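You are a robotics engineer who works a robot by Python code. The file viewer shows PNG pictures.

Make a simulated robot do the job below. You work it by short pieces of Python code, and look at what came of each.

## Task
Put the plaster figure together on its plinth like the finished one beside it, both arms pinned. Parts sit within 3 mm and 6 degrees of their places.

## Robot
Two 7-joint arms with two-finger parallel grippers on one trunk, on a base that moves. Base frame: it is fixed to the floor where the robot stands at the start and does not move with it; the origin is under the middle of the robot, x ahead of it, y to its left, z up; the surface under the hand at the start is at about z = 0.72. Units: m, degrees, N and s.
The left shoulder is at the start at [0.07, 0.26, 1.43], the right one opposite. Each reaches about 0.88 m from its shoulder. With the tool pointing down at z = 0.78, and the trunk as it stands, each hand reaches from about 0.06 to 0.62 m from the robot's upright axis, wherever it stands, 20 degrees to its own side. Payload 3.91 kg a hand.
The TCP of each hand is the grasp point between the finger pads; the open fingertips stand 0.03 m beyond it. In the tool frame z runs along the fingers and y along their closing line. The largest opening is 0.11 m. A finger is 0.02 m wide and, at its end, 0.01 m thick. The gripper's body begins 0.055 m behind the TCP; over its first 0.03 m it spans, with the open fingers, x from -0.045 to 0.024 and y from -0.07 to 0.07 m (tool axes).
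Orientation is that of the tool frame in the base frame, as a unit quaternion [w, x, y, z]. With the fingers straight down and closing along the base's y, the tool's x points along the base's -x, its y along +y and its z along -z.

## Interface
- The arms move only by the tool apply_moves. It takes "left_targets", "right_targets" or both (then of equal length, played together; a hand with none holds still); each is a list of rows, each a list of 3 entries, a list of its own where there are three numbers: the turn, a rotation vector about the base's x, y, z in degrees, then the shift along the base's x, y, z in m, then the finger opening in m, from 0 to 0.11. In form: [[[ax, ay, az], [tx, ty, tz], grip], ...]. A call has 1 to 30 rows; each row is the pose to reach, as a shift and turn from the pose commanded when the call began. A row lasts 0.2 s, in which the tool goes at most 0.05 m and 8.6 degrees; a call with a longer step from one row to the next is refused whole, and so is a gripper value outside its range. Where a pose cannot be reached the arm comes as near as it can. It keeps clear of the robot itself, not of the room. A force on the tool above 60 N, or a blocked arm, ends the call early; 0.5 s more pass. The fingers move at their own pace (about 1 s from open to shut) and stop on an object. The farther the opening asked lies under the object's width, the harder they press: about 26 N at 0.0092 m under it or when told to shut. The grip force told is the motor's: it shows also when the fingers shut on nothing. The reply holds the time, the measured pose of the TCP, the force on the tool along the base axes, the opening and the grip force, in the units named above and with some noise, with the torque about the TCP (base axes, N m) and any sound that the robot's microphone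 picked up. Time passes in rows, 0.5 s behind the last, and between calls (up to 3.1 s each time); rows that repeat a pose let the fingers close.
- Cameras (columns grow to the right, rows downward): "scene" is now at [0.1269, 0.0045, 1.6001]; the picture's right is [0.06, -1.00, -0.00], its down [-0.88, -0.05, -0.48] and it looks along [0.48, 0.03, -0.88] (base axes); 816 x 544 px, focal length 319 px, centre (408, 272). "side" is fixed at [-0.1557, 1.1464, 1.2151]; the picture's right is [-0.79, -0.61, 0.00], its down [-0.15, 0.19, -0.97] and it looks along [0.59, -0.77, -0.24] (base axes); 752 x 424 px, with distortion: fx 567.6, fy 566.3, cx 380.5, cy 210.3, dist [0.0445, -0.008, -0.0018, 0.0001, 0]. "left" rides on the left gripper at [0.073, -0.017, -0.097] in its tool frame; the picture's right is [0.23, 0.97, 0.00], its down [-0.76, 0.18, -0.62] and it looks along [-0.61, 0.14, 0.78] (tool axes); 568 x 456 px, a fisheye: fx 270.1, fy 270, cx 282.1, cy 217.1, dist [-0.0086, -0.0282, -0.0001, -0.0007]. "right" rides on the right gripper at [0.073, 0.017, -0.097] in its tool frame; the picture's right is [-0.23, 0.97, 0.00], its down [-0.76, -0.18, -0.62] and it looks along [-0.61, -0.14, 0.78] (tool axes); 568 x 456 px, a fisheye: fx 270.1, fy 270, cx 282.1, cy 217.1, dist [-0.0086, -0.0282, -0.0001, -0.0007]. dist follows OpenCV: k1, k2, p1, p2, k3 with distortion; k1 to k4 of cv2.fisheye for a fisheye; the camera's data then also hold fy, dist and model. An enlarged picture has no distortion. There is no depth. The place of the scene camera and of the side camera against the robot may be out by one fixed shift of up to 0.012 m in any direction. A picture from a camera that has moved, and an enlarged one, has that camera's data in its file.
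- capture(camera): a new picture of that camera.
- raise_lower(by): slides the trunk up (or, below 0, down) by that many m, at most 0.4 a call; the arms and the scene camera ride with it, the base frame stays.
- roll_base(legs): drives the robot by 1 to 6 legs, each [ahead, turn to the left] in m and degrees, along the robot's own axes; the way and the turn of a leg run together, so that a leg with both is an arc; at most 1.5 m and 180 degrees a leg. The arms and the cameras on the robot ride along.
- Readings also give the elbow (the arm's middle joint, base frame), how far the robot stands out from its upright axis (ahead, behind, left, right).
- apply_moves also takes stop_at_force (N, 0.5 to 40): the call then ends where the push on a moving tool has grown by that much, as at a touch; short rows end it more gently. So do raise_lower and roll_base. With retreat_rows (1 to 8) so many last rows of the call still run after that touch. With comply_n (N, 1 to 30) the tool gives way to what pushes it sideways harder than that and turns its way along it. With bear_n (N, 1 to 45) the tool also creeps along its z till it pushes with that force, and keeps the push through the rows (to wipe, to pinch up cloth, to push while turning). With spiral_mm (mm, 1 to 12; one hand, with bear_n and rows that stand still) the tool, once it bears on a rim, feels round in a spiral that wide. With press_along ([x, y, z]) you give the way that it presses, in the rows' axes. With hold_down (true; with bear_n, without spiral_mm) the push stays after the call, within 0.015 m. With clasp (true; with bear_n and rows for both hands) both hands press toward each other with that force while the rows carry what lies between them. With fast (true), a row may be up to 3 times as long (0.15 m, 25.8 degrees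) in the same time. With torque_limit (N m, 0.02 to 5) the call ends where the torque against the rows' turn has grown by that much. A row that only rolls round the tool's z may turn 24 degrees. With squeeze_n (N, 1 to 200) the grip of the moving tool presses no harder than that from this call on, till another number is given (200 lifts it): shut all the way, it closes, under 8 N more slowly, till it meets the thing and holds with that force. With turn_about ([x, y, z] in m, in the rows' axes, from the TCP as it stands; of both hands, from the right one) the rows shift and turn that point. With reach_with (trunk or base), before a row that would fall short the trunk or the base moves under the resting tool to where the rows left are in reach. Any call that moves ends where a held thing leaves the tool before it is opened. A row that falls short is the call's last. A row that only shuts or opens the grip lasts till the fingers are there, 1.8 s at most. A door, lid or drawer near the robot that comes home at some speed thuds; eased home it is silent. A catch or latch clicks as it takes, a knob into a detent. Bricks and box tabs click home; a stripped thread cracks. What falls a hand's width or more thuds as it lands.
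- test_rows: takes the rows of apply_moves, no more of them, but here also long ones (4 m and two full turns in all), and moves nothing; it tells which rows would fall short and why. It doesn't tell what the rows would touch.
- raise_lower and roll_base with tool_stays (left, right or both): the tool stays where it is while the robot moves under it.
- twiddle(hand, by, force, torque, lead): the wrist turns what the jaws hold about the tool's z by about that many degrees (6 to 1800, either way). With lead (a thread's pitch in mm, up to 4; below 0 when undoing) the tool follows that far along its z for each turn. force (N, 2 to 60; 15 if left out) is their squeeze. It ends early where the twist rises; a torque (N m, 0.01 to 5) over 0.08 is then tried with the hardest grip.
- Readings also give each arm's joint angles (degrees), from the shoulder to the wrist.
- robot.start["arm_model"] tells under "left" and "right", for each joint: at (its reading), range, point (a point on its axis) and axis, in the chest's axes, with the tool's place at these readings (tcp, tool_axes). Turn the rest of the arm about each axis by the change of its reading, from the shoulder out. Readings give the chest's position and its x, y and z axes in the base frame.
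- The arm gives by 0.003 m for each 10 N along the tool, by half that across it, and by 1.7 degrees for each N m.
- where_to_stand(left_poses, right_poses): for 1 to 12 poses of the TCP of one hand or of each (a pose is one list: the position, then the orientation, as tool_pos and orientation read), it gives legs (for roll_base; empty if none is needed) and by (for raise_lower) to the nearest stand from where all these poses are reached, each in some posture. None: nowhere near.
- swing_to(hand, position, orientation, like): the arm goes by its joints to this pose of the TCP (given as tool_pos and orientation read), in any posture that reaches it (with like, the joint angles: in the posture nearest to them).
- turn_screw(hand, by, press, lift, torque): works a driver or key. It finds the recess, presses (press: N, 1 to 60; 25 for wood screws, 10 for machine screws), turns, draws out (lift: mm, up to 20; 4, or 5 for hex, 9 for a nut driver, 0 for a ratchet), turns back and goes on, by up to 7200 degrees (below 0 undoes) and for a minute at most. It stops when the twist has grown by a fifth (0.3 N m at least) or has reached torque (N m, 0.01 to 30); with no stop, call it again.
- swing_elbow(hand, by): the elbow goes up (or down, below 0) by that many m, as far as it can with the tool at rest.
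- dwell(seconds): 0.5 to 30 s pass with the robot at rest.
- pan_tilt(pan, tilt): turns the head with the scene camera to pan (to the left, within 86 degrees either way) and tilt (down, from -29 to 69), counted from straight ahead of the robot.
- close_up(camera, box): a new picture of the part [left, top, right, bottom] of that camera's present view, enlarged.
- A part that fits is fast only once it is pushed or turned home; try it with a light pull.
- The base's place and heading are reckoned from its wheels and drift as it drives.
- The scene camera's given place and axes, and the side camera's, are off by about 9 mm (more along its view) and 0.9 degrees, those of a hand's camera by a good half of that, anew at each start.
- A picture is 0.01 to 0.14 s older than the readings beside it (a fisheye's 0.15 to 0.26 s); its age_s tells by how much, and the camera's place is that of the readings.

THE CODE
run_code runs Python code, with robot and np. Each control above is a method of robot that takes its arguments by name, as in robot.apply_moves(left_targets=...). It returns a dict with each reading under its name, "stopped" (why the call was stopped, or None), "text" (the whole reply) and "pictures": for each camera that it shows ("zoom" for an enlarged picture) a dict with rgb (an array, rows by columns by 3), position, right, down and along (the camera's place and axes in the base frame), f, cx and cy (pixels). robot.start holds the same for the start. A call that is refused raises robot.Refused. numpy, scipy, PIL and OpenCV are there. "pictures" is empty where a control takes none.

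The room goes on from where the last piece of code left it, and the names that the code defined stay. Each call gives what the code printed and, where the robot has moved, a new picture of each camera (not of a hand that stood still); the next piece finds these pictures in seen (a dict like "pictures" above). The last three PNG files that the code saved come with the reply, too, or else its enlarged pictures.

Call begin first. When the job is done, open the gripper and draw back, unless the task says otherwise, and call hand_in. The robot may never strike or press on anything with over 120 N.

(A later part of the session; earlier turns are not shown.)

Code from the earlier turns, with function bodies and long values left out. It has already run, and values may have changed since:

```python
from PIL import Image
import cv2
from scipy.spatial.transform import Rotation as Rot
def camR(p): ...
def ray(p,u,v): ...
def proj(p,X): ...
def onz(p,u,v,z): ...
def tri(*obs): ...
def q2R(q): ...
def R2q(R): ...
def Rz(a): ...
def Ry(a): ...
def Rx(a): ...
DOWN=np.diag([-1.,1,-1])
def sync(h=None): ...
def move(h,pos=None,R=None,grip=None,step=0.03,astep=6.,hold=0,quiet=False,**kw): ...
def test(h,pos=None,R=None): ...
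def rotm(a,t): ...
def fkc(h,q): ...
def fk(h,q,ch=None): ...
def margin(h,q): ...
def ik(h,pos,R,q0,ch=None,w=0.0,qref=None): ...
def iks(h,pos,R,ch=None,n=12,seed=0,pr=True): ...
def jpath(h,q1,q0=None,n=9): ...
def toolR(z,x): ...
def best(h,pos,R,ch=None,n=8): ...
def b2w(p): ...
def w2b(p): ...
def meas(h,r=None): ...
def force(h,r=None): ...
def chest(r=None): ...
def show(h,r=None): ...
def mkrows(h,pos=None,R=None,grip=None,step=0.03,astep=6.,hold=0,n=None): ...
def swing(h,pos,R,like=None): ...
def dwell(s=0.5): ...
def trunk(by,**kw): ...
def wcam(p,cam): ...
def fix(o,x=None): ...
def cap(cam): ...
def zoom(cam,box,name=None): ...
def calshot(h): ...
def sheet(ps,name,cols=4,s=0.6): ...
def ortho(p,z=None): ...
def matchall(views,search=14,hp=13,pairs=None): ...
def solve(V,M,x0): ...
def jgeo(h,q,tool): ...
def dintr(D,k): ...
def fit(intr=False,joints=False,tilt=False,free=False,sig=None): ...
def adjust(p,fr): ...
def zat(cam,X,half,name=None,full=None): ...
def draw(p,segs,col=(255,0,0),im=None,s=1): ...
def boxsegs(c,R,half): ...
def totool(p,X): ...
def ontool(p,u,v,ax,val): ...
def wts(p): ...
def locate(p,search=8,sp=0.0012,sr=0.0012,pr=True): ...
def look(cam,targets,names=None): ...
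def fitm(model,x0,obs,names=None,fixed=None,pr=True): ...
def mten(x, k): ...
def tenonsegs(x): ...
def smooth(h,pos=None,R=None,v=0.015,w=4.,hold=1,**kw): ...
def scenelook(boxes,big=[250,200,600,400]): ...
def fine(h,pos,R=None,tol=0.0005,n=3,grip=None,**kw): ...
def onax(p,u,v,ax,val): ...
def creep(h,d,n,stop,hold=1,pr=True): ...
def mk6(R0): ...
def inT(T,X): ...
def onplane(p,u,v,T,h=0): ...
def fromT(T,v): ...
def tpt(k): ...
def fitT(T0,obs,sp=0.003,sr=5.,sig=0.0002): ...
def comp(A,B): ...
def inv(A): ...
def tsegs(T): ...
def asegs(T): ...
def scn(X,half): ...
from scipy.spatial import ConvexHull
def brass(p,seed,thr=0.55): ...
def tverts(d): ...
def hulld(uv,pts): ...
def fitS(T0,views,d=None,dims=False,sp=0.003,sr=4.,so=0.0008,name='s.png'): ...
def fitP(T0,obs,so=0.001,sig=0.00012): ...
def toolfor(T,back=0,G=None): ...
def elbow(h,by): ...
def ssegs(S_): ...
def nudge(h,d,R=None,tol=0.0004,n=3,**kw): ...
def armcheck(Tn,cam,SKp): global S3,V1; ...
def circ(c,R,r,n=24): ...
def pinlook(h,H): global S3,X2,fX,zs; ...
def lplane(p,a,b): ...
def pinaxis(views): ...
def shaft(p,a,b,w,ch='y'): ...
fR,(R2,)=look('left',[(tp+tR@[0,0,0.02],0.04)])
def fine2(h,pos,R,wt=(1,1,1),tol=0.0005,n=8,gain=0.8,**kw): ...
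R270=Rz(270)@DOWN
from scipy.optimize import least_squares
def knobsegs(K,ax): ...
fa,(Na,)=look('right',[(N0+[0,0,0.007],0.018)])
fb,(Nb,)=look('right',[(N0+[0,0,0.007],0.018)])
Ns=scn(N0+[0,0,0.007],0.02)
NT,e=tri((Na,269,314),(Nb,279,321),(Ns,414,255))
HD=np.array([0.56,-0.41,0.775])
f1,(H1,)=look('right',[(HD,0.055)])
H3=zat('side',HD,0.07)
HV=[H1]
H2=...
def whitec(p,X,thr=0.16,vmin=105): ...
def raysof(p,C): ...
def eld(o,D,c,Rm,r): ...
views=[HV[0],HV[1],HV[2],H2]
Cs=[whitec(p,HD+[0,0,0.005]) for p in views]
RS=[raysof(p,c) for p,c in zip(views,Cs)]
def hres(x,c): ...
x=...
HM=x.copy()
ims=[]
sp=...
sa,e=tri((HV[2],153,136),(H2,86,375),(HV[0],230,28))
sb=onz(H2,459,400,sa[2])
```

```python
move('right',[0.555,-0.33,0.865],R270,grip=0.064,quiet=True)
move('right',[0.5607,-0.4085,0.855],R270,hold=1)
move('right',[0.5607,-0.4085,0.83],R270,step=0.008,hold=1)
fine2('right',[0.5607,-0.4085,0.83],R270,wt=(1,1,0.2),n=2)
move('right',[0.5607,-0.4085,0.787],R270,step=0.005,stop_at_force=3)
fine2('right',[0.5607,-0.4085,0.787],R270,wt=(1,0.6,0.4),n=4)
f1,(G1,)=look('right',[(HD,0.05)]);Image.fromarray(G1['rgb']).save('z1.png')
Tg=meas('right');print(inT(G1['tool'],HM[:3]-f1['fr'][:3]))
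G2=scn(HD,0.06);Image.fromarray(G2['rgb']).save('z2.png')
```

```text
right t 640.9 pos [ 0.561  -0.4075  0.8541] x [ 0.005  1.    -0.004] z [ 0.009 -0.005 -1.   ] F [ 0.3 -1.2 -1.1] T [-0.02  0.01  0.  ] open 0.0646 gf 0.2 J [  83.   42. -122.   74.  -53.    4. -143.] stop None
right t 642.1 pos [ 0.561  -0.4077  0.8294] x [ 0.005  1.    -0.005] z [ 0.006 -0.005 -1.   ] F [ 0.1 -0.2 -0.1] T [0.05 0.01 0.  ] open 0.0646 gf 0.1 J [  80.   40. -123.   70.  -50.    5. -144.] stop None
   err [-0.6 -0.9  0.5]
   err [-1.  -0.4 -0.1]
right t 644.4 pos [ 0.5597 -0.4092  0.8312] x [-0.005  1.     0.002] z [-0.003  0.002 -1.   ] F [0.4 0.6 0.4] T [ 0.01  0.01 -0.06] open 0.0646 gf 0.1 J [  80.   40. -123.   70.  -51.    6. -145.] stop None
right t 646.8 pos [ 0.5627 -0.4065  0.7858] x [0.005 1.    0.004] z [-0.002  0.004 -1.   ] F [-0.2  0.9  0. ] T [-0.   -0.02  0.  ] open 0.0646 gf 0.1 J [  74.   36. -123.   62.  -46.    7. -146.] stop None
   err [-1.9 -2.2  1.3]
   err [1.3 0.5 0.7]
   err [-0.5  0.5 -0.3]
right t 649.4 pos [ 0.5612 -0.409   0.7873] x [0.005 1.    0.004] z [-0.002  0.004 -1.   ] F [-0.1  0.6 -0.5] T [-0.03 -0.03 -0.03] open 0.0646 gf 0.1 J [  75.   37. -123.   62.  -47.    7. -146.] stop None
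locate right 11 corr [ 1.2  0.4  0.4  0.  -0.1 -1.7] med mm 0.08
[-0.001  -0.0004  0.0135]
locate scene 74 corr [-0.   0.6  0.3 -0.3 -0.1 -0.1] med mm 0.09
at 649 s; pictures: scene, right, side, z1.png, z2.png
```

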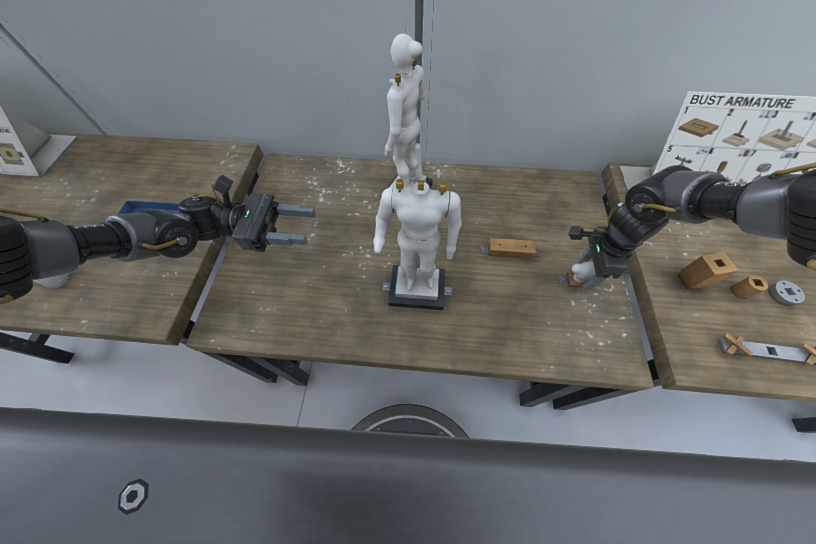

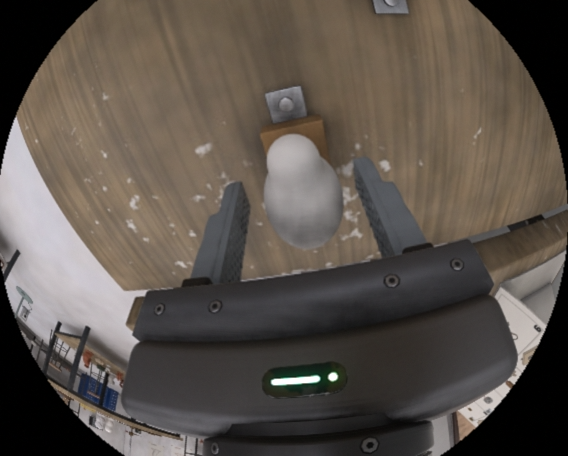

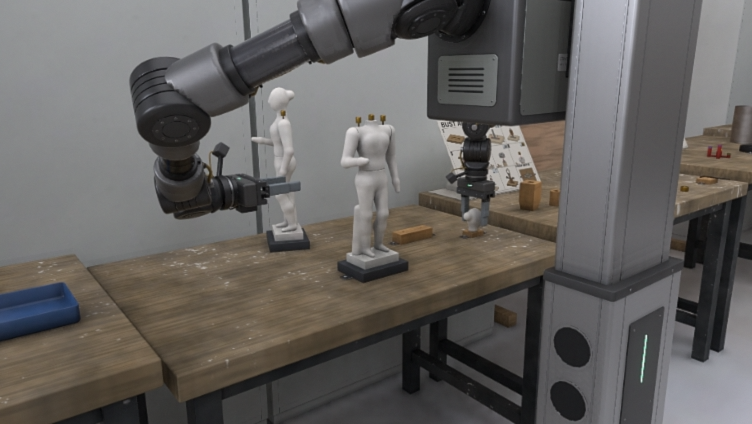

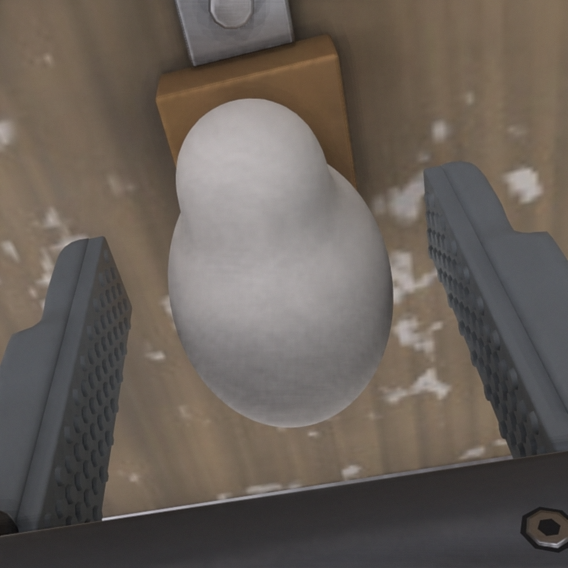

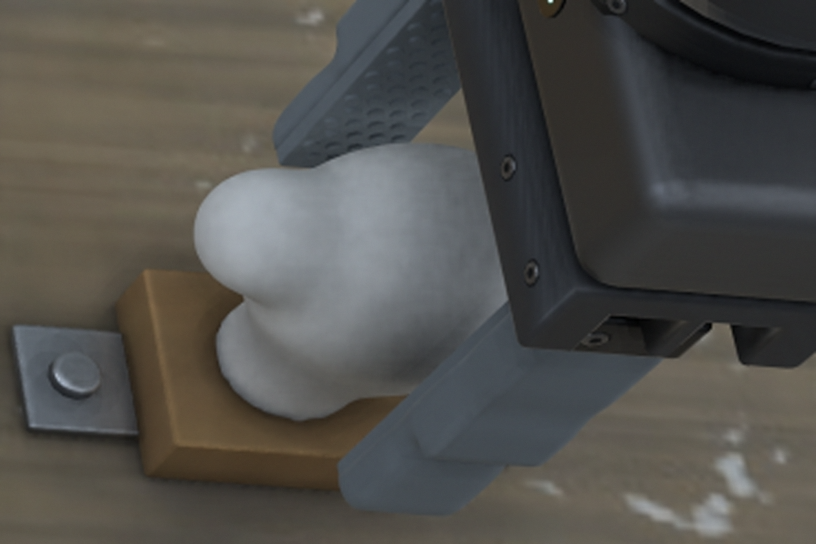

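```python
p,R=meas('right')
fine2('right',p+[-0.0013,0,0],R,wt=(1,0.4,0.3),n=4)
move('right',grip=0.048,hold=2)
move('right',grip=0.0435,hold=3)
move('right',grip=0.039,hold=3)
move('right',grip=0.0,hold=3);dwell(0.5);show('right')
f1,(G3,)=look('right',[(HD,0.05)]);Image.fromarray(G3['rgb']).save('z1.png')
G4=scn(HD,0.06);Image.fromarray(G4['rgb']).save('z2.png')
Tg=(G3['tool'][0]+f1['fr'][:3],G3['tool'][1]);print(Tg[0],inT(Tg,HM[:3]))
```

```text
err [-1.3  0.1 -0.1]
   err [-1.  -0.7  1.2]
   err [ 1.3  0.6 -0.5]
   err [-0.5  0.8 -1.3]
right t 653.1 pos [ 0.5604 -0.4098  0.7886] x [0.002 1.    0.004] z [-0.002  0.004 -1.   ] F [-0.2  0.5  0.2] T [ 0.01 -0.02 -0.03] open 0.0646 gf 0.2 J [  75.   37. -123.   62.  -47.    7. -146.] stop None
right t 654.1 pos [ 0.5605 -0.4096  0.7885] x [ 0.004  1.    -0.006] z [-0.002 -0.006 -1.   ] F [ 1.1 -0.3 -0.1] T [-0.    0.04  0.03] open 0.0483 gf 0.1 J [  75.   37. -123.   62.  -47.    7. -146.] stop None
right t 655.3 pos [ 0.5607 -0.4094  0.7883] x [ 0.004  1.    -0.006] z [-0.002 -0.006 -1.   ] F [0.3 0.5 0.8] T [ 0.03 -0.02 -0.03] open 0.0436 gf 0.0 J [  75.   36. -123.   62.  -47.    7. -146.] stop None
right t 656.5 pos [ 0.5603 -0.4095  0.7882] x [ 0.004  1.    -0.006] z [-0.002 -0.006 -1.   ] F [-0.6 -0.8  1.2] T [0.02 0.06 0.02] open 0.0412 gf 4.8 J [  75.   36. -123.   62.  -47.    7. -146.] stop None
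right t 657.7 pos [ 0.5616 -0.4085  0.7882] x [ 0.002  1.    -0.005] z [ 0.004 -0.005 -1.   ] F [-0.2  0.5  0.5] T [ 0.02  0.05 -0.03] open 0.0404 gf 23.8 J [  75.   37. -123.   63.  -47.    6. -146.] stop None
right t 658.2 pos [ 0.5616 -0.4085  0.7882] x [ 0.002  1.    -0.005] z [ 0.004 -0.005 -1.   ] F [-0.9  0.1  1.6] T [ 0.02  0.06 -0.02] open 0.0404 gf 23.7 J [  75.   37. -123.   63.  -46.    6. -146.] stop None
locate right 15 corr [ 0.3 -0.1  0.1  0.2  1.1  0.2] med mm 0.09
locate scene 73 corr [ 0.   0.5  0.3 -0.2 -0.  -0.1] med mm 0.09
[ 0.5618 -0.4085  0.7883] [-0.0008  0.      0.0142]
at 658 s; pictures: scene, right, side, z1.png, z2.png
```

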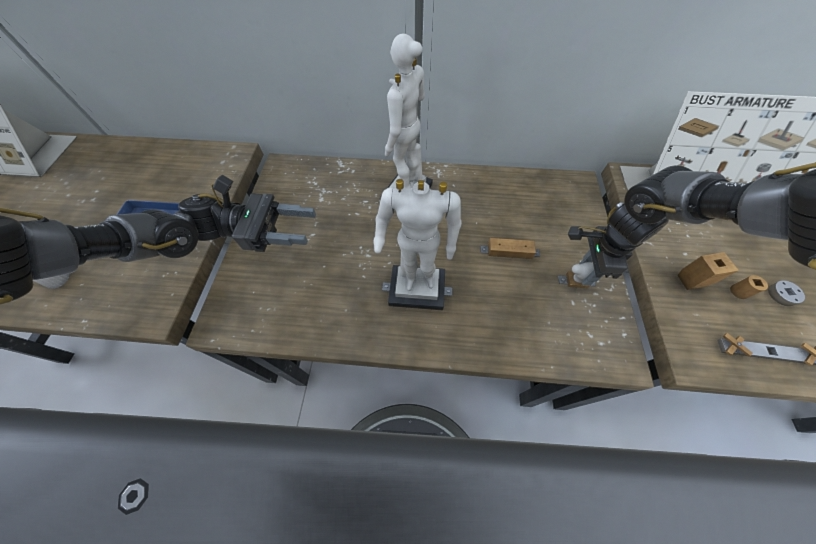

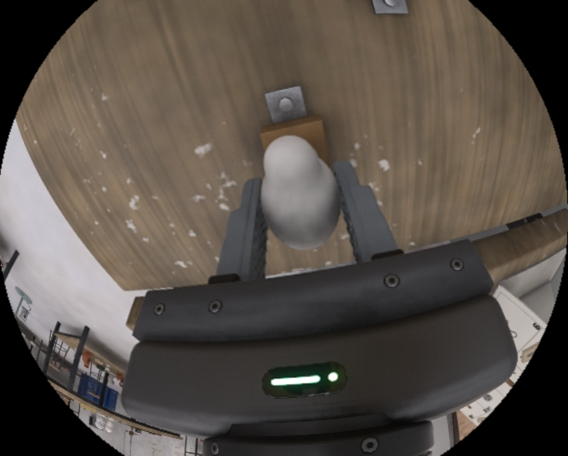

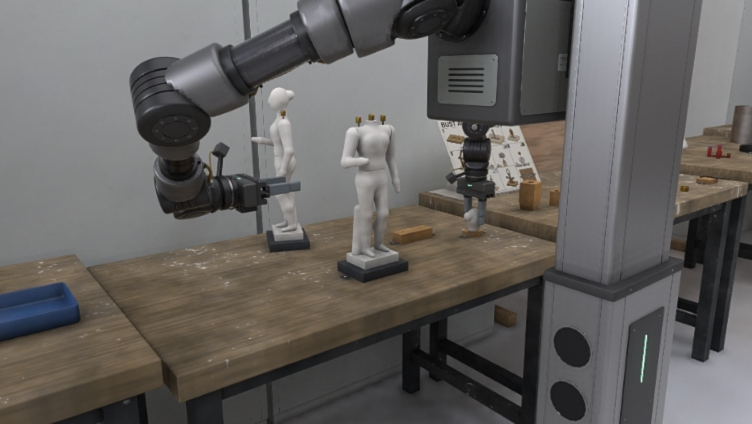

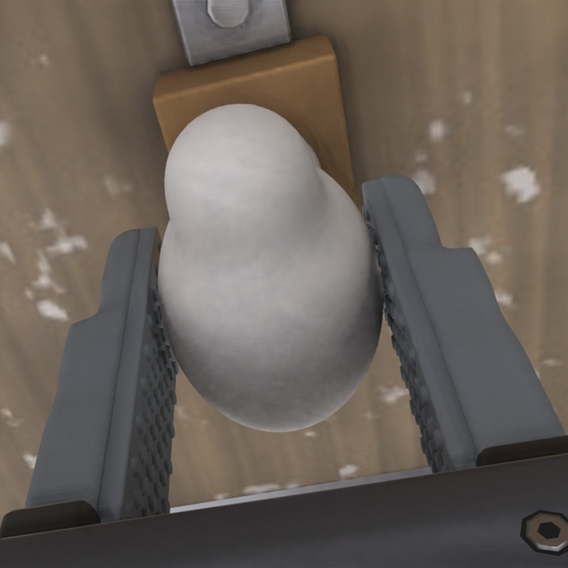

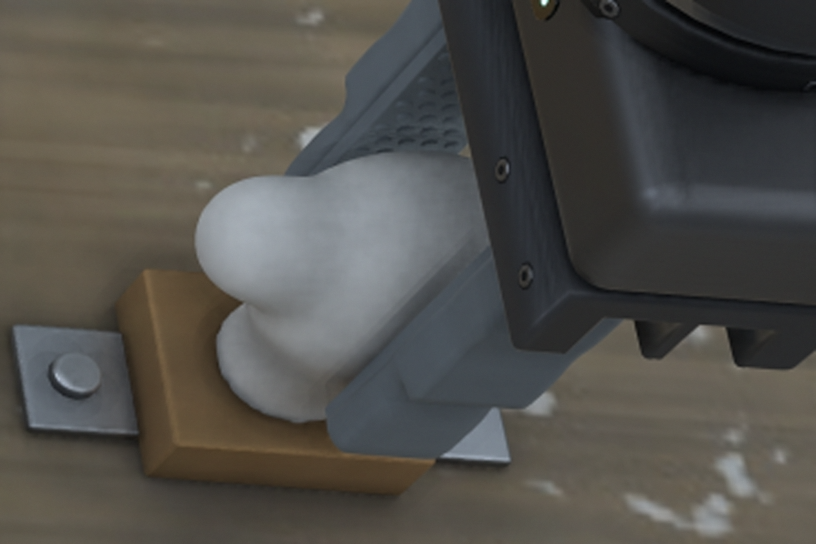

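```python
sync('right');p,R=meas('right')
r=move('right',p+[0,0,0.03],step=0.003,stop_at_force=6);dwell(0.5);show('right')
if not r['stopped']:
    move('right',p+[0,0,0.06],step=0.01,hold=2);dwell(0.5)
p,R=meas('right')
f1,(G5,G6)=look('right',[(fromT((p,R),[0,0,0.014]),0.05),(np.array([0.562,-0.406,0.742]),0.03)]);Image.fromarray(G5['rgb']).save('z1.png')
G7=scn(np.array([0.562,-0.406,0.742]),0.03);Image.fromarray(G7['rgb']).save('z2.png')
G8=zat('side',np.array([0.562,-0.406,0.78]),0.07);Image.fromarray(G8['rgb']).save('z3.png')
```

```text
right t 660.6 pos [ 0.5596 -0.4094  0.8179] x [ 0.005  1.    -0.005] z [ 0.004 -0.005 -1.   ] F [-1.  -0.1 -1.6] T [-0.02  0.03  0.  ] open 0.0404 gf 24.1 J [  78.   40. -122.   68.  -49.    5. -144.] stop None
right t 661.1 pos [ 0.5597 -0.4093  0.8179] x [ 0.005  1.    -0.005] z [ 0.004 -0.005 -1.   ] F [ 0.2  0.4 -1.5] T [-0.03  0.02  0.01] open 0.0404 gf 24.2 J [  78.   40. -122.   68.  -49.    5. -144.] stop None
right t 662.2 pos [ 0.5604 -0.4087  0.8474] x [ 0.005  1.    -0.005] z [ 0.004 -0.005 -1.   ] F [-0.9  0.1 -1.3] T [-0.01 -0.03 -0.01] open 0.0404 gf 24.2 J [  82.   41. -122.   73.  -53.    4. -143.] stop None
locate right 16 corr [ 0.5  0.9 -0.2  0.8  0.2 -1.3] med mm 0.07
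locate scene 76 corr [-0.   0.8  0.3 -0.5 -0.2 -0.1] med mm 0.11
at 663 s; pictures: scene, right, side, z1.png, z2.png, z3.png
```

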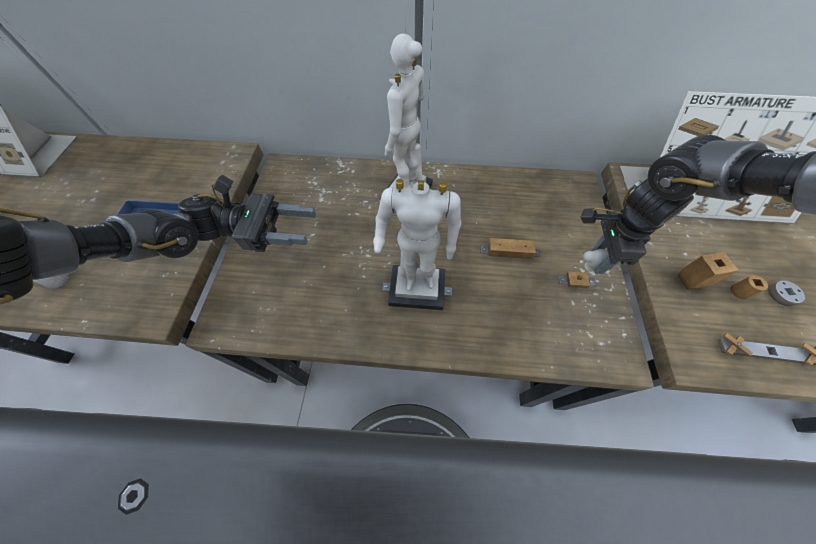

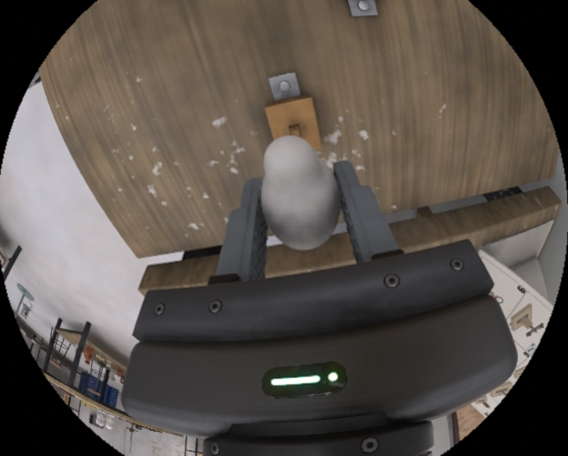

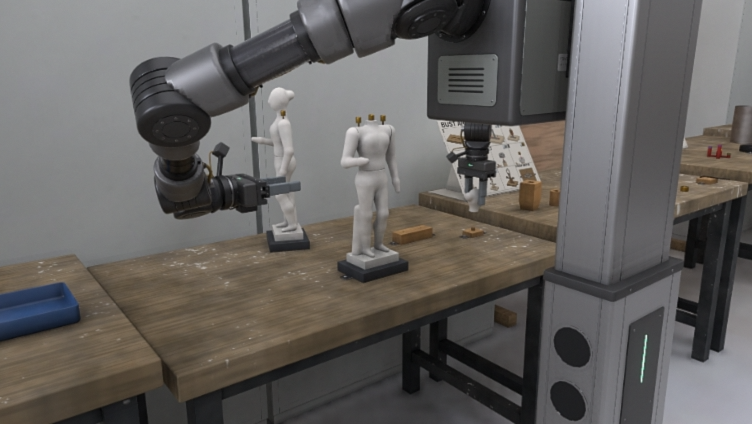

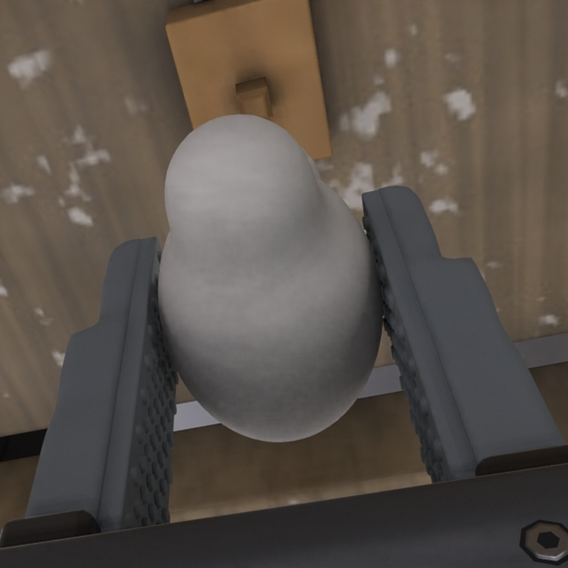

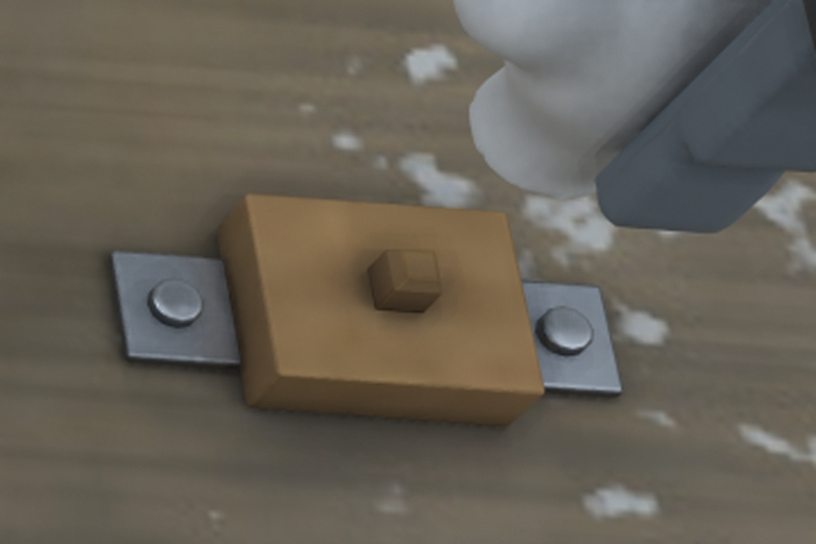

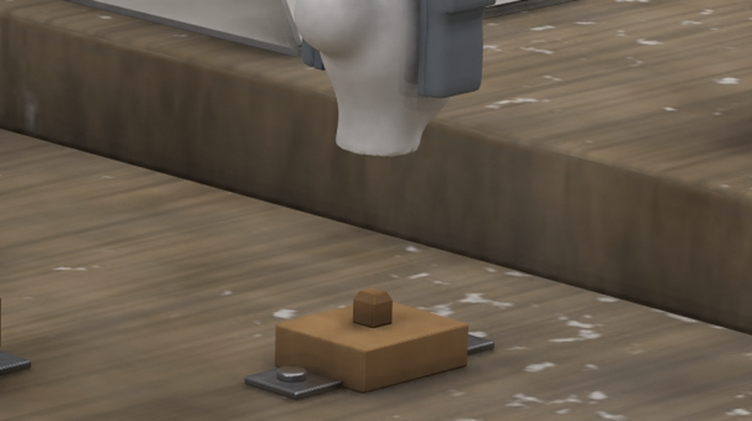

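```python
PG=onz(G7,417,268,0.7455);print('peg top',PG)
R180=Rz(180)@DOWN
move('right',[0.54,-0.36,0.95],R270,step=0.02,quiet=True)
move('right',[0.52,-0.28,1.06],R270,step=0.02)
trunk(0.12);show('right');show('left')
print(test('right',[0.50,-0.18,1.20],R180)['text'])
move('right',[0.50,-0.18,1.20],R180,step=0.02,astep=5,hold=1)
print(test('right',[0.499,0.0135,1.19],R180)['text'])
```

```text
peg top [ 0.5608 -0.4056  0.7455]
right t 666.3 pos [ 0.5181 -0.2812  1.0601] x [0.002 1.    0.001] z [-0.002  0.001 -1.   ] F [ 0.7  0.3 -1.7] T [0.   0.02 0.02] open 0.0404 gf 23.9 J [ 108.   39. -116.  107.  -72.    9. -112.] stop None
chest [0.0023 0.0015 1.427 ] None
right t 668.9 pos [ 0.5187 -0.281   1.1793] x [0.002 1.    0.001] z [-0.002  0.001 -1.   ] F [-0.  -0.7 -0.1] T [-0.04 -0.01  0.02] open 0.0404 gf 24.4 J [ 109.   39. -117.  107.  -71.   10. -112.] stop None
left t 668.9 pos [0.4987 0.2607 1.0908] x [-0.006  0.003  1.   ] z [-0.015 -1.     0.003] F [-0.2 -0.3  0.6] T [ 0.01 -0.02 -0.01] open 0.056 gf 0.0 J [  58.   50. -104.   74.   20.   67. -115.] stop None
every row is in reach
every row is in reach
right t 672.9 pos [ 0.5    -0.1788  1.2004] x [ 1.     0.003 -0.004] z [-0.004 -0.001 -1.   ] F [-0.4 -0.  -1.3] T [0.02 0.01 0.01] open 0.0404 gf 24.2 J [ 109.   27. -112.  111.  -72.   12.   -6.] stop None
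every row is in reach
every row is in reach
at 673 s; pictures: scene, right, left, side
```

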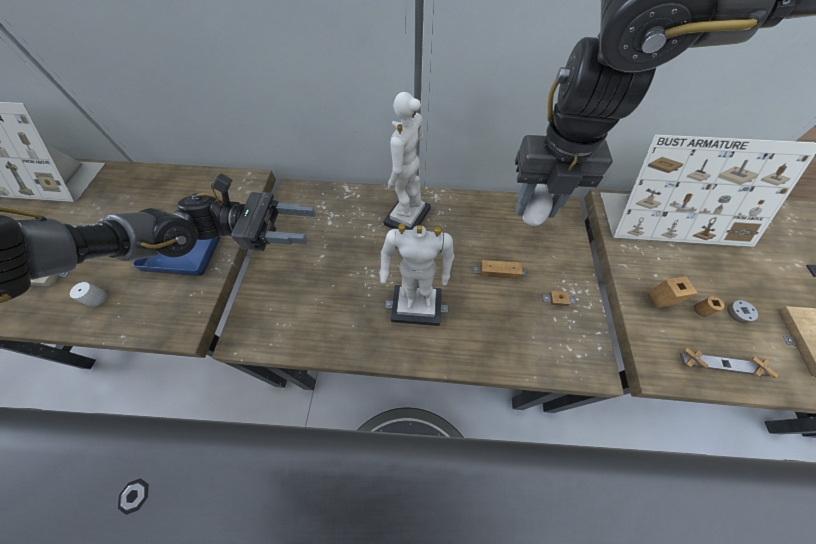

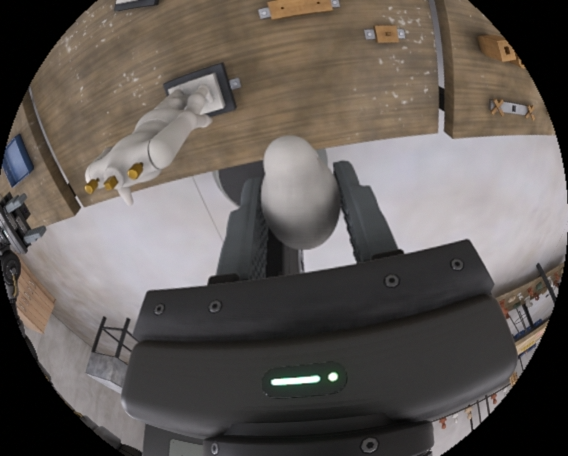

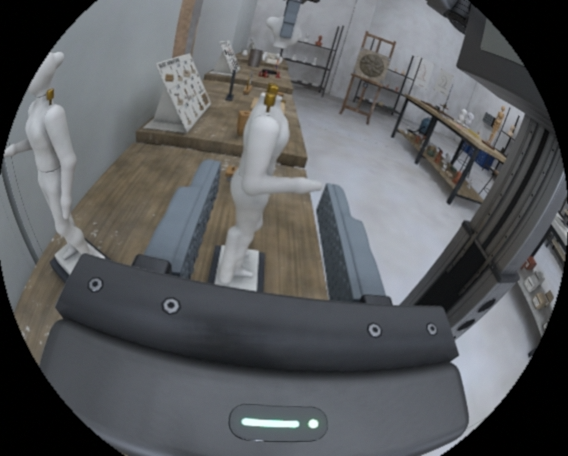

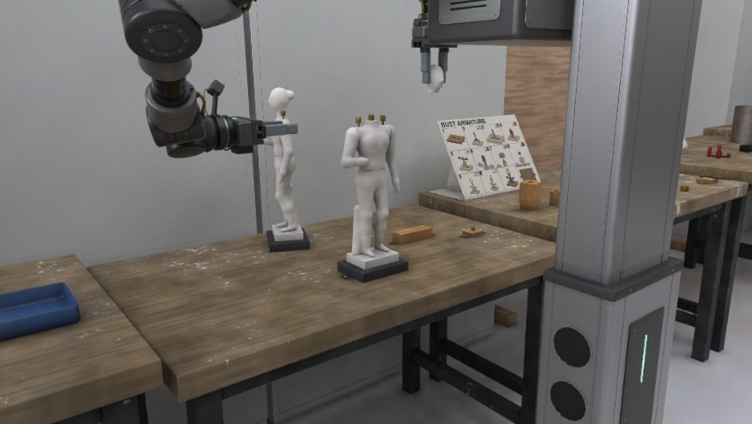

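```python
move('right',[0.4987,0.0131,1.19],R180,step=0.02,hold=1)
move('left',[0.49,0.20,1.06],step=0.02)
move('right',[0.4987,0.0131,1.168],R180,step=0.005,stop_at_force=2.5)
fine2('right',[0.4987,0.0131,1.166],R180,wt=(1,1,0.4),n=3)
def headlook():
    global fR,YR,YS,YL,YD
    C=np.array([0.501,0.0135,1.125])
    fR,(YR,)=look('right',[(C,0.045)])
    YS=scn(C,0.055)
    YL=zat('left',np.array([0.501,0.0135,1.112]),0.04)
    YD=zat('side',np.array([0.501,0.0135,1.115]),0.06)
    sheet([YS,YR,YD,YL],'s.png',cols=2,s=1)
headlook()
```

```text
right t 675.6 pos [0.4979 0.0114 1.1895] x [ 1.     0.003 -0.004] z [-0.004  0.001 -1.   ] F [-0.1 -0.1 -0.9] T [ 0.02 -0.04 -0.03] open 0.0404 gf 23.7 J [ 105.   -0. -108.   91.  -72.   15.    4.] stop None
left t 676.9 pos [0.4908 0.1982 1.0616] x [-0.009  0.005  1.   ] z [-0.017 -1.     0.005] F [-0.1  0.3  0. ] T [ 0.   -0.01  0.01] open 0.056 gf 0.2 J [  56.   44. -106.   76.   20.   60. -119.] stop None
right t 678.3 pos [0.4981 0.0138 1.1686] x [ 1.     0.003 -0.002] z [-0.002 -0.    -1.   ] F [ 0.3 -0.3 -1.8] T [ 0.05 -0.02 -0.01] open 0.0404 gf 24.6 J [ 103.   -1. -109.   91.  -71.   13.    3.] stop None
   err [ 0.8 -0.7 -2.7]
   err [ 0.4 -1.5 -0.4]
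   err [-0.2  1.2  0.2]
right t 681.8 pos [0.4989 0.0119 1.1658] x [ 1.     0.003 -0.004] z [-0.004  0.001 -1.   ] F [ 0.3 -0.3 -1.8] T [ 0.03 -0.    0.  ] open 0.0404 gf 24.8 J [ 103.   -1. -110.   91.  -69.   13.    4.] stop None
locate right 22 corr [ 0.5 -0.7  0.7 -0.4 -0.5 -0.3] med mm 0.08
locate scene 78 corr [-0.2  0.7 -0.  -0.6 -0.3 -0.1] med mm 0.1
at 682 s; pictures: scene, right, left, side, s.png
```

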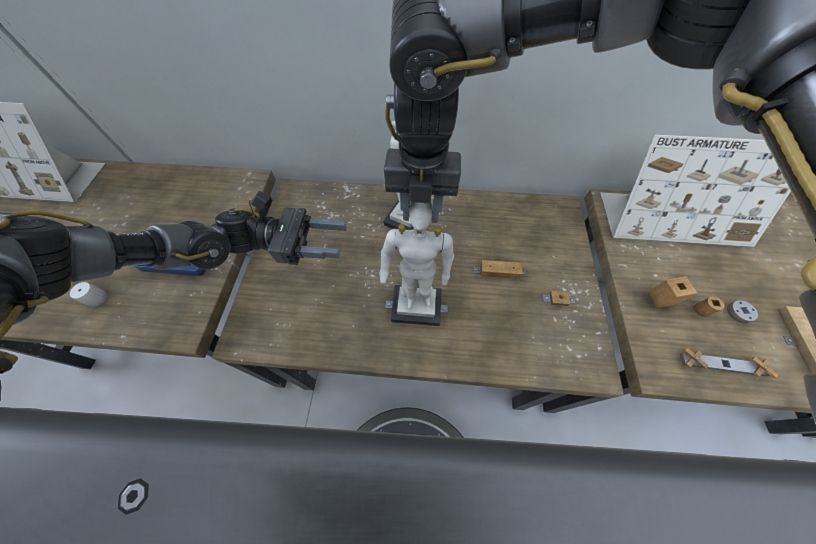

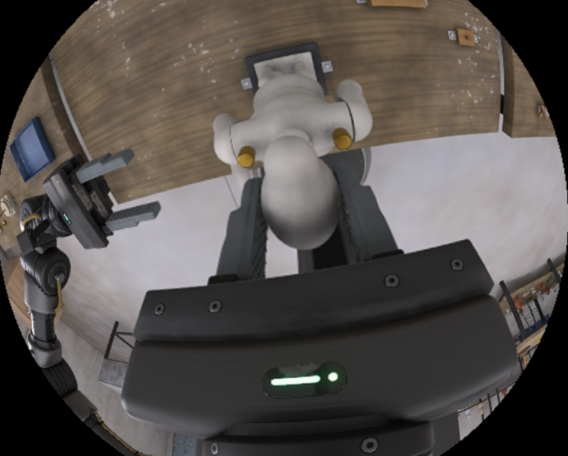

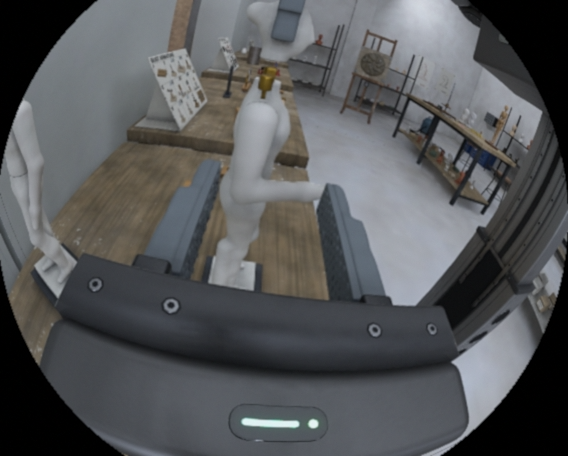

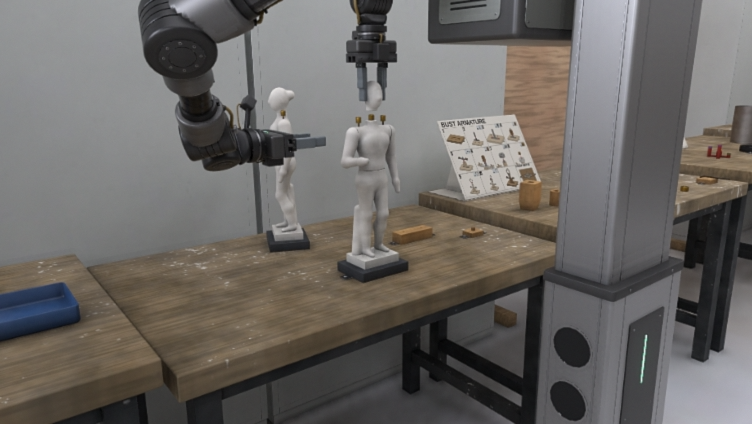

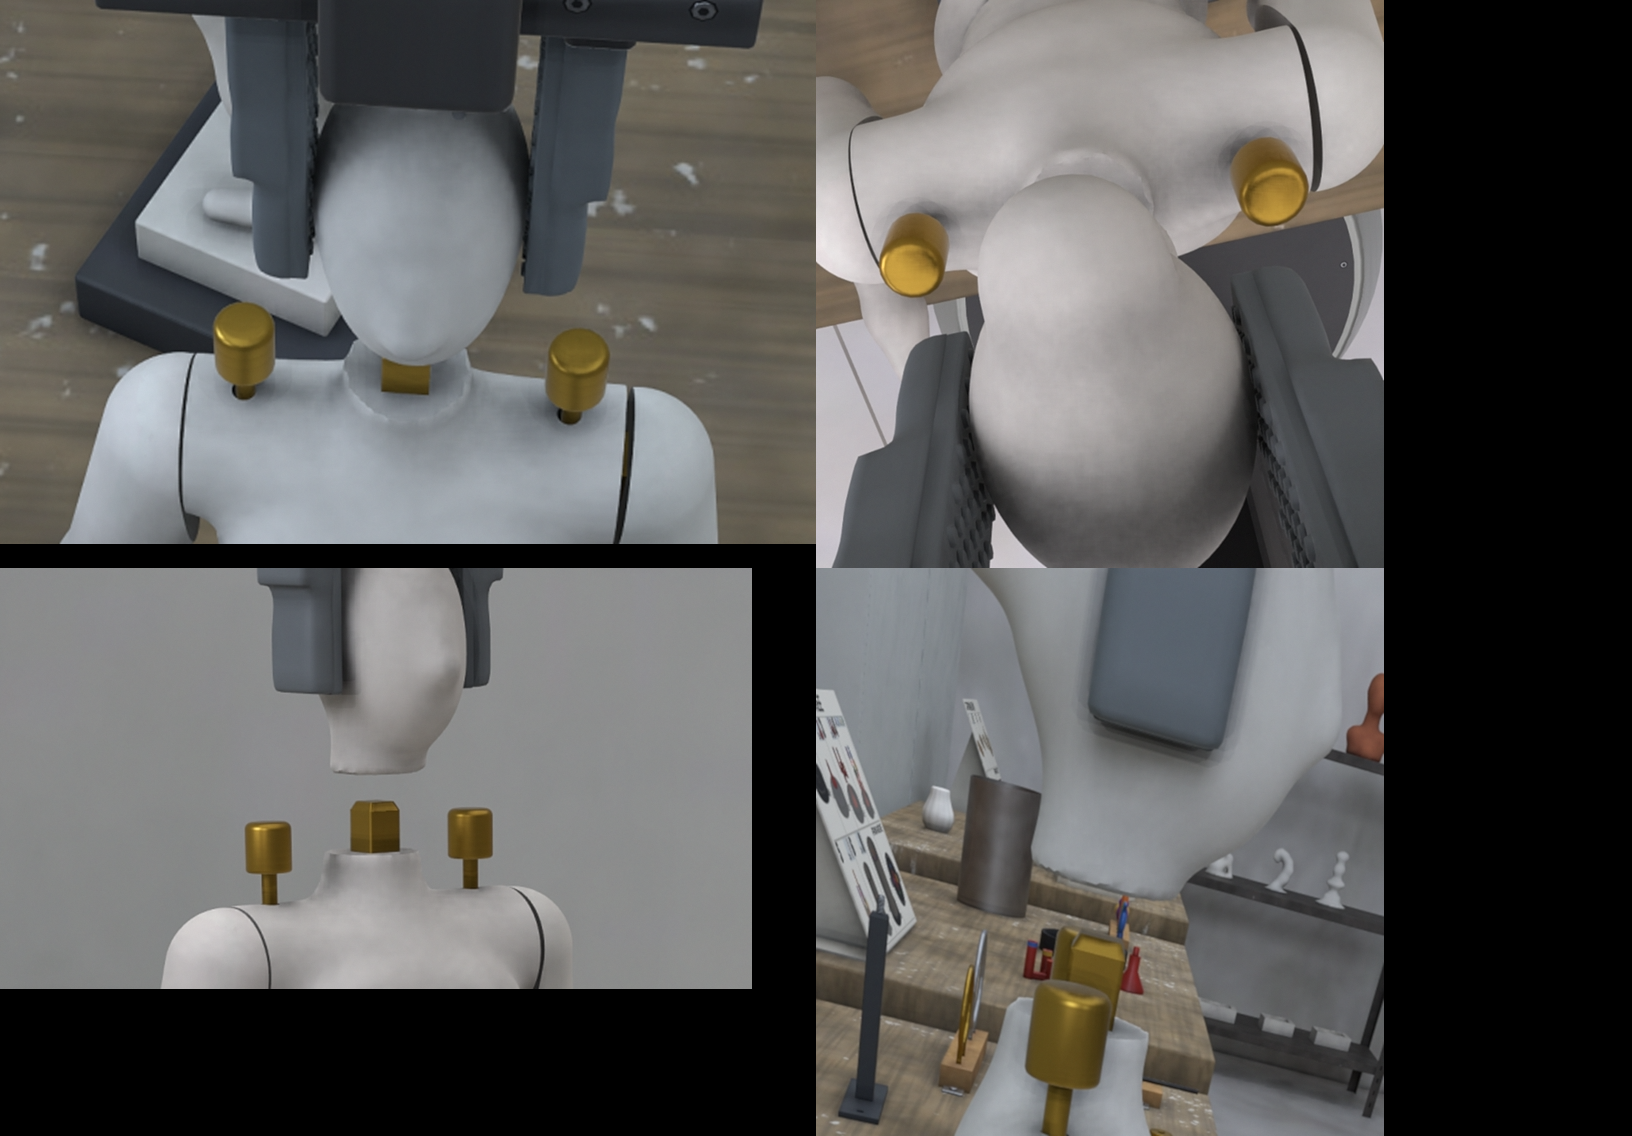

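```python
def rimlook():
    global YL,YD
    YL=zat('left',np.array([0.501,0.0135,1.103]),0.024)
    YD=zat('side',np.array([0.501,0.0135,1.103]),0.035)
    Image.fromarray(cv2.resize(YL['rgb'],None,fx=1.5,fy=1.5,interpolation=cv2.INTER_CUBIC)).save('z1.png')
    Image.fromarray(cv2.resize(YD['rgb'],None,fx=1.5,fy=1.5,interpolation=cv2.INTER_CUBIC)).save('z2.png')
def onvert(p,u,v,C=np.array([0.501,0.0135,1.1])):
    "point on the upright plane through C that faces the camera -> (sideways mm, z)"
    o,d=ray(p,u,v);n=C-o;n[2]=0;n/=np.linalg.norm(n);X=o+d*((C-o)@n)/(d@n);s=np.array([n[1],-n[0],0]);return np.array([(X-C)@s*1000,X[2]*1000]),s
for nm,p,pts in [('left',YL,[(217,292),(364,325),(193,435),(331,467)]),('side',YD,[(331,200),(426,199),(324,284),(417,283)])]:
    q=np.array([onvert(p,*a)[0] for a in pts]);print(nm,q.round(1).tolist(),'diff',(q[0]+q[1]-q[2]-q[3])/2,onvert(p,0,0)[1])
rimlook()
```

```text
left [[-13.8, 1113.6], [13.0, 1114.6], [-14.5, 1090.4], [12.2, 1090.9]] diff [ 0.755  23.4432] [-0.9999  0.0103  0.    ]
side [[-13.3, 1118.2], [13.4, 1118.5], [-15.4, 1094.9], [10.8, 1095.1]] diff [ 2.3383 23.3339] [-0.5944 -0.8042  0.    ]
at 682 s; pictures: z1.png, z2.png
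```

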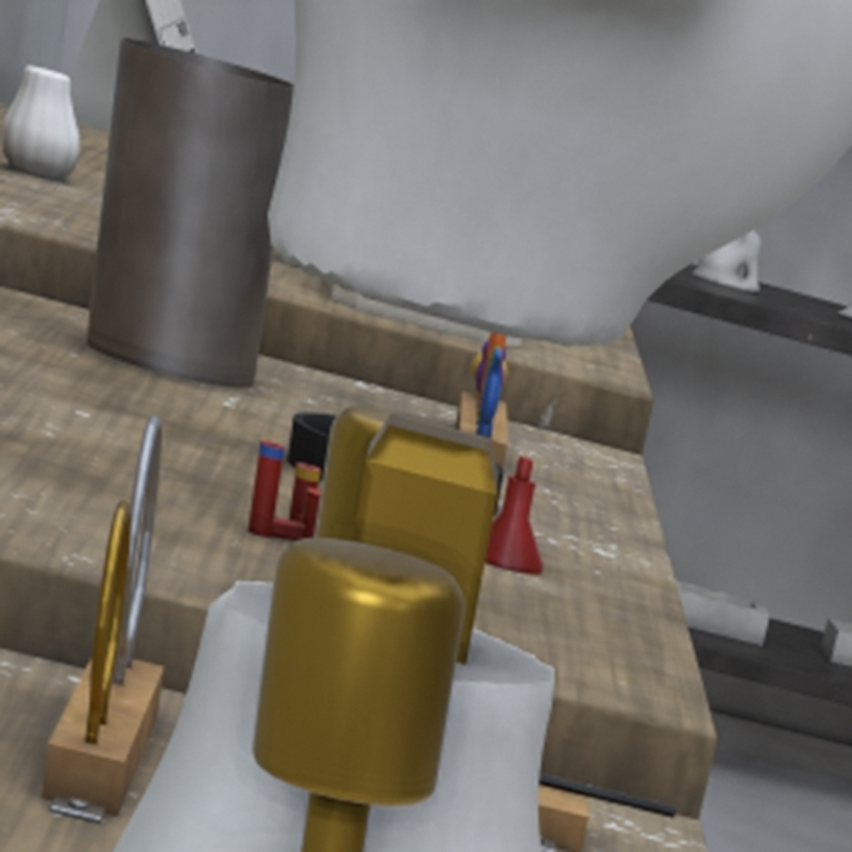

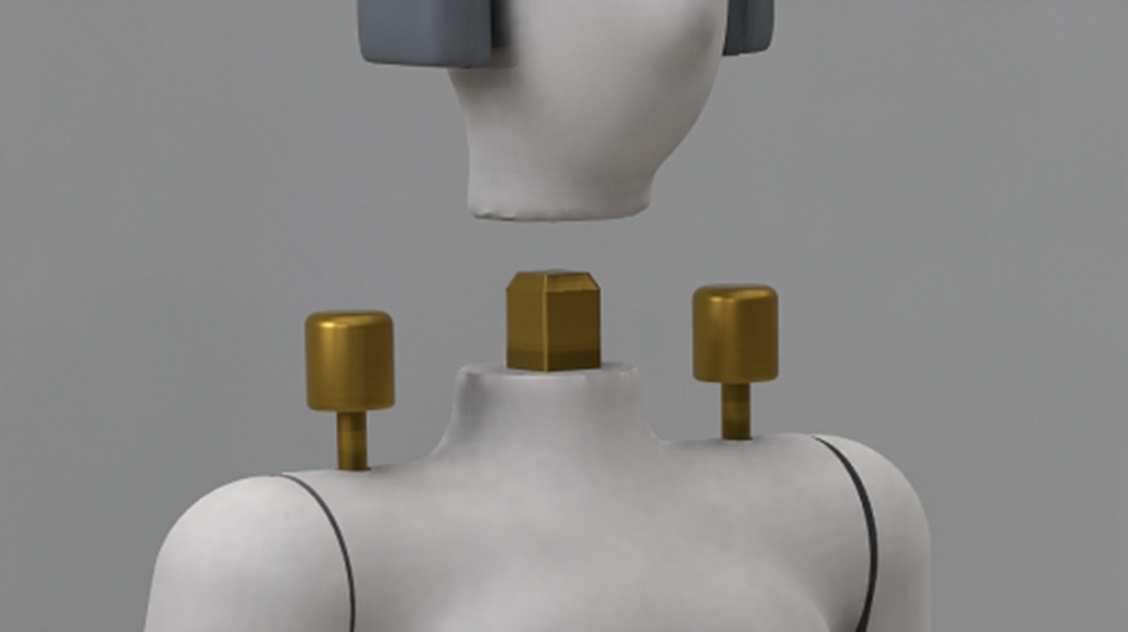

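```python
print('head centre',onax(YS,424,205,0,0.4975),'nose',onax(YS,413,318,0,0.471),'tenon',onax(YS,405.5,392,0,0.4965))
# head pose in the tool from G5 (clean outline)
C5=whitec(G5,fromT(G5['tool'],[0,0,0.014]),vmin=70);o,D=raysof(G5,C5)
T5=(G5['tool'][0]+G5['fr'][:3],G5['tool'][1])
def hres2(x,c):
    Rh=Rot.from_rotvec(x[3:6]).as_matrix();Rm=Rh@Rot.from_rotvec([HM[6],0,0]).as_matrix();cc=x[:3]
    e=np.minimum(eld(o,D,cc,Rm,HM[3:6]),eld(o,D,cc+Rm@[0,HM[8],HM[9]],Rm,np.ones(3)*HM[10]))/c
    return np.r_[np.sign(e)*np.sqrt(np.log1p(e*e)),x[3:6]/0.04]
x=np.r_[fromT(T5,[-0.001,-0.001,0.014]),0,0,0]
for c in (0.002,0.0006,0.0002): x=least_squares(hres2,x,args=(c,),x_scale=[.001]*3+[.02]*3).x
print('centre in tool',inT(T5,x[:3]),'rot W deg',np.degrees(x[3:6]),'tool dev',Rot.from_matrix(T5[1]@R270.T).as_rotvec(degrees=True))
im=G5['rgb'].copy();Rm=Rot.from_rotvec(x[3:6]).as_matrix()@Rot.from_rotvec([HM[6],0,0]).as_matrix()
for P in (x[:3]+(sp*HM[3:6])@Rm.T, x[:3]+Rm@[0,HM[8],HM[9]]+sp*HM[10]):
    uv=proj(G5,P);cv2.polylines(im,[np.round(uv[ConvexHull(uv).vertices]*16).astype(np.int32)],True,(255,0,0),1,cv2.LINE_AA,4)
for q in C5: cv2.circle(im,(int(q[0]),int(q[1])),1,(0,80,255),-1)
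Image.fromarray(im).save('z1.png')
```

```text
head centre [0.4975 0.0109 1.1504] nose [0.471  0.0111 1.1495] tenon [0.4965 0.0132 1.091 ]
centre in tool [-0.0013 -0.0009  0.0122] rot W deg [ 0.3446 -1.9381 -0.5068] tool dev [-0.3001 -0.2029 -0.2749]
at 682 s; pictures: z1.png
```

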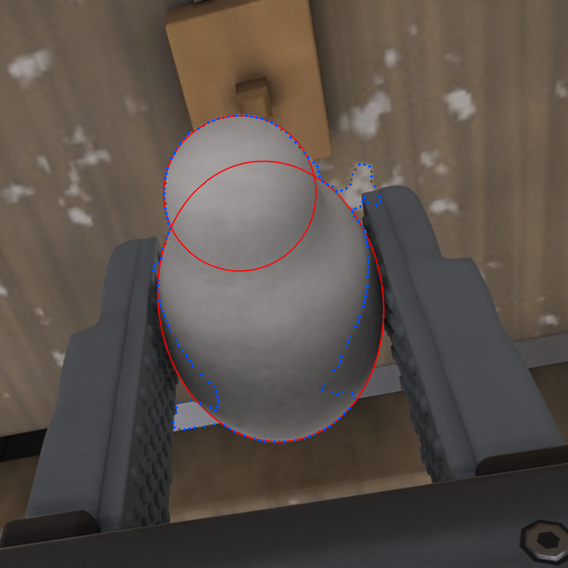

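```python
Rh=Rx(0.6)@Rz(0.2)@R180
fine2('right',[0.4995,0.0136,1.161],Rh,wt=(1,1,0.4),n=6,stop_at_force=3)
rimlook();YS=scn(np.array([0.501,0.0135,1.125]),0.055);Image.fromarray(YS['rgb']).save('z3.png')
```

```text
err [ 0.6  1.7 -4.8]
   err [-0.4  0.3 -0.4]
right t 683.4 pos [0.4999 0.0133 1.1614] x [ 1.     0.005 -0.002] z [-0.002 -0.    -1.   ] F [ 0.2 -0.5 -1.4] T [-0.   -0.03 -0.01] open 0.0404 gf 24.3 J [ 103.   -1. -110.   91.  -69.   13.    3.] stop None
locate scene 79 corr [-0.2  0.9 -0.  -0.8 -0.4 -0.2] med mm 0.1
at 683 s; pictures: scene, right, side, z1.png, z2.png, z3.png
```

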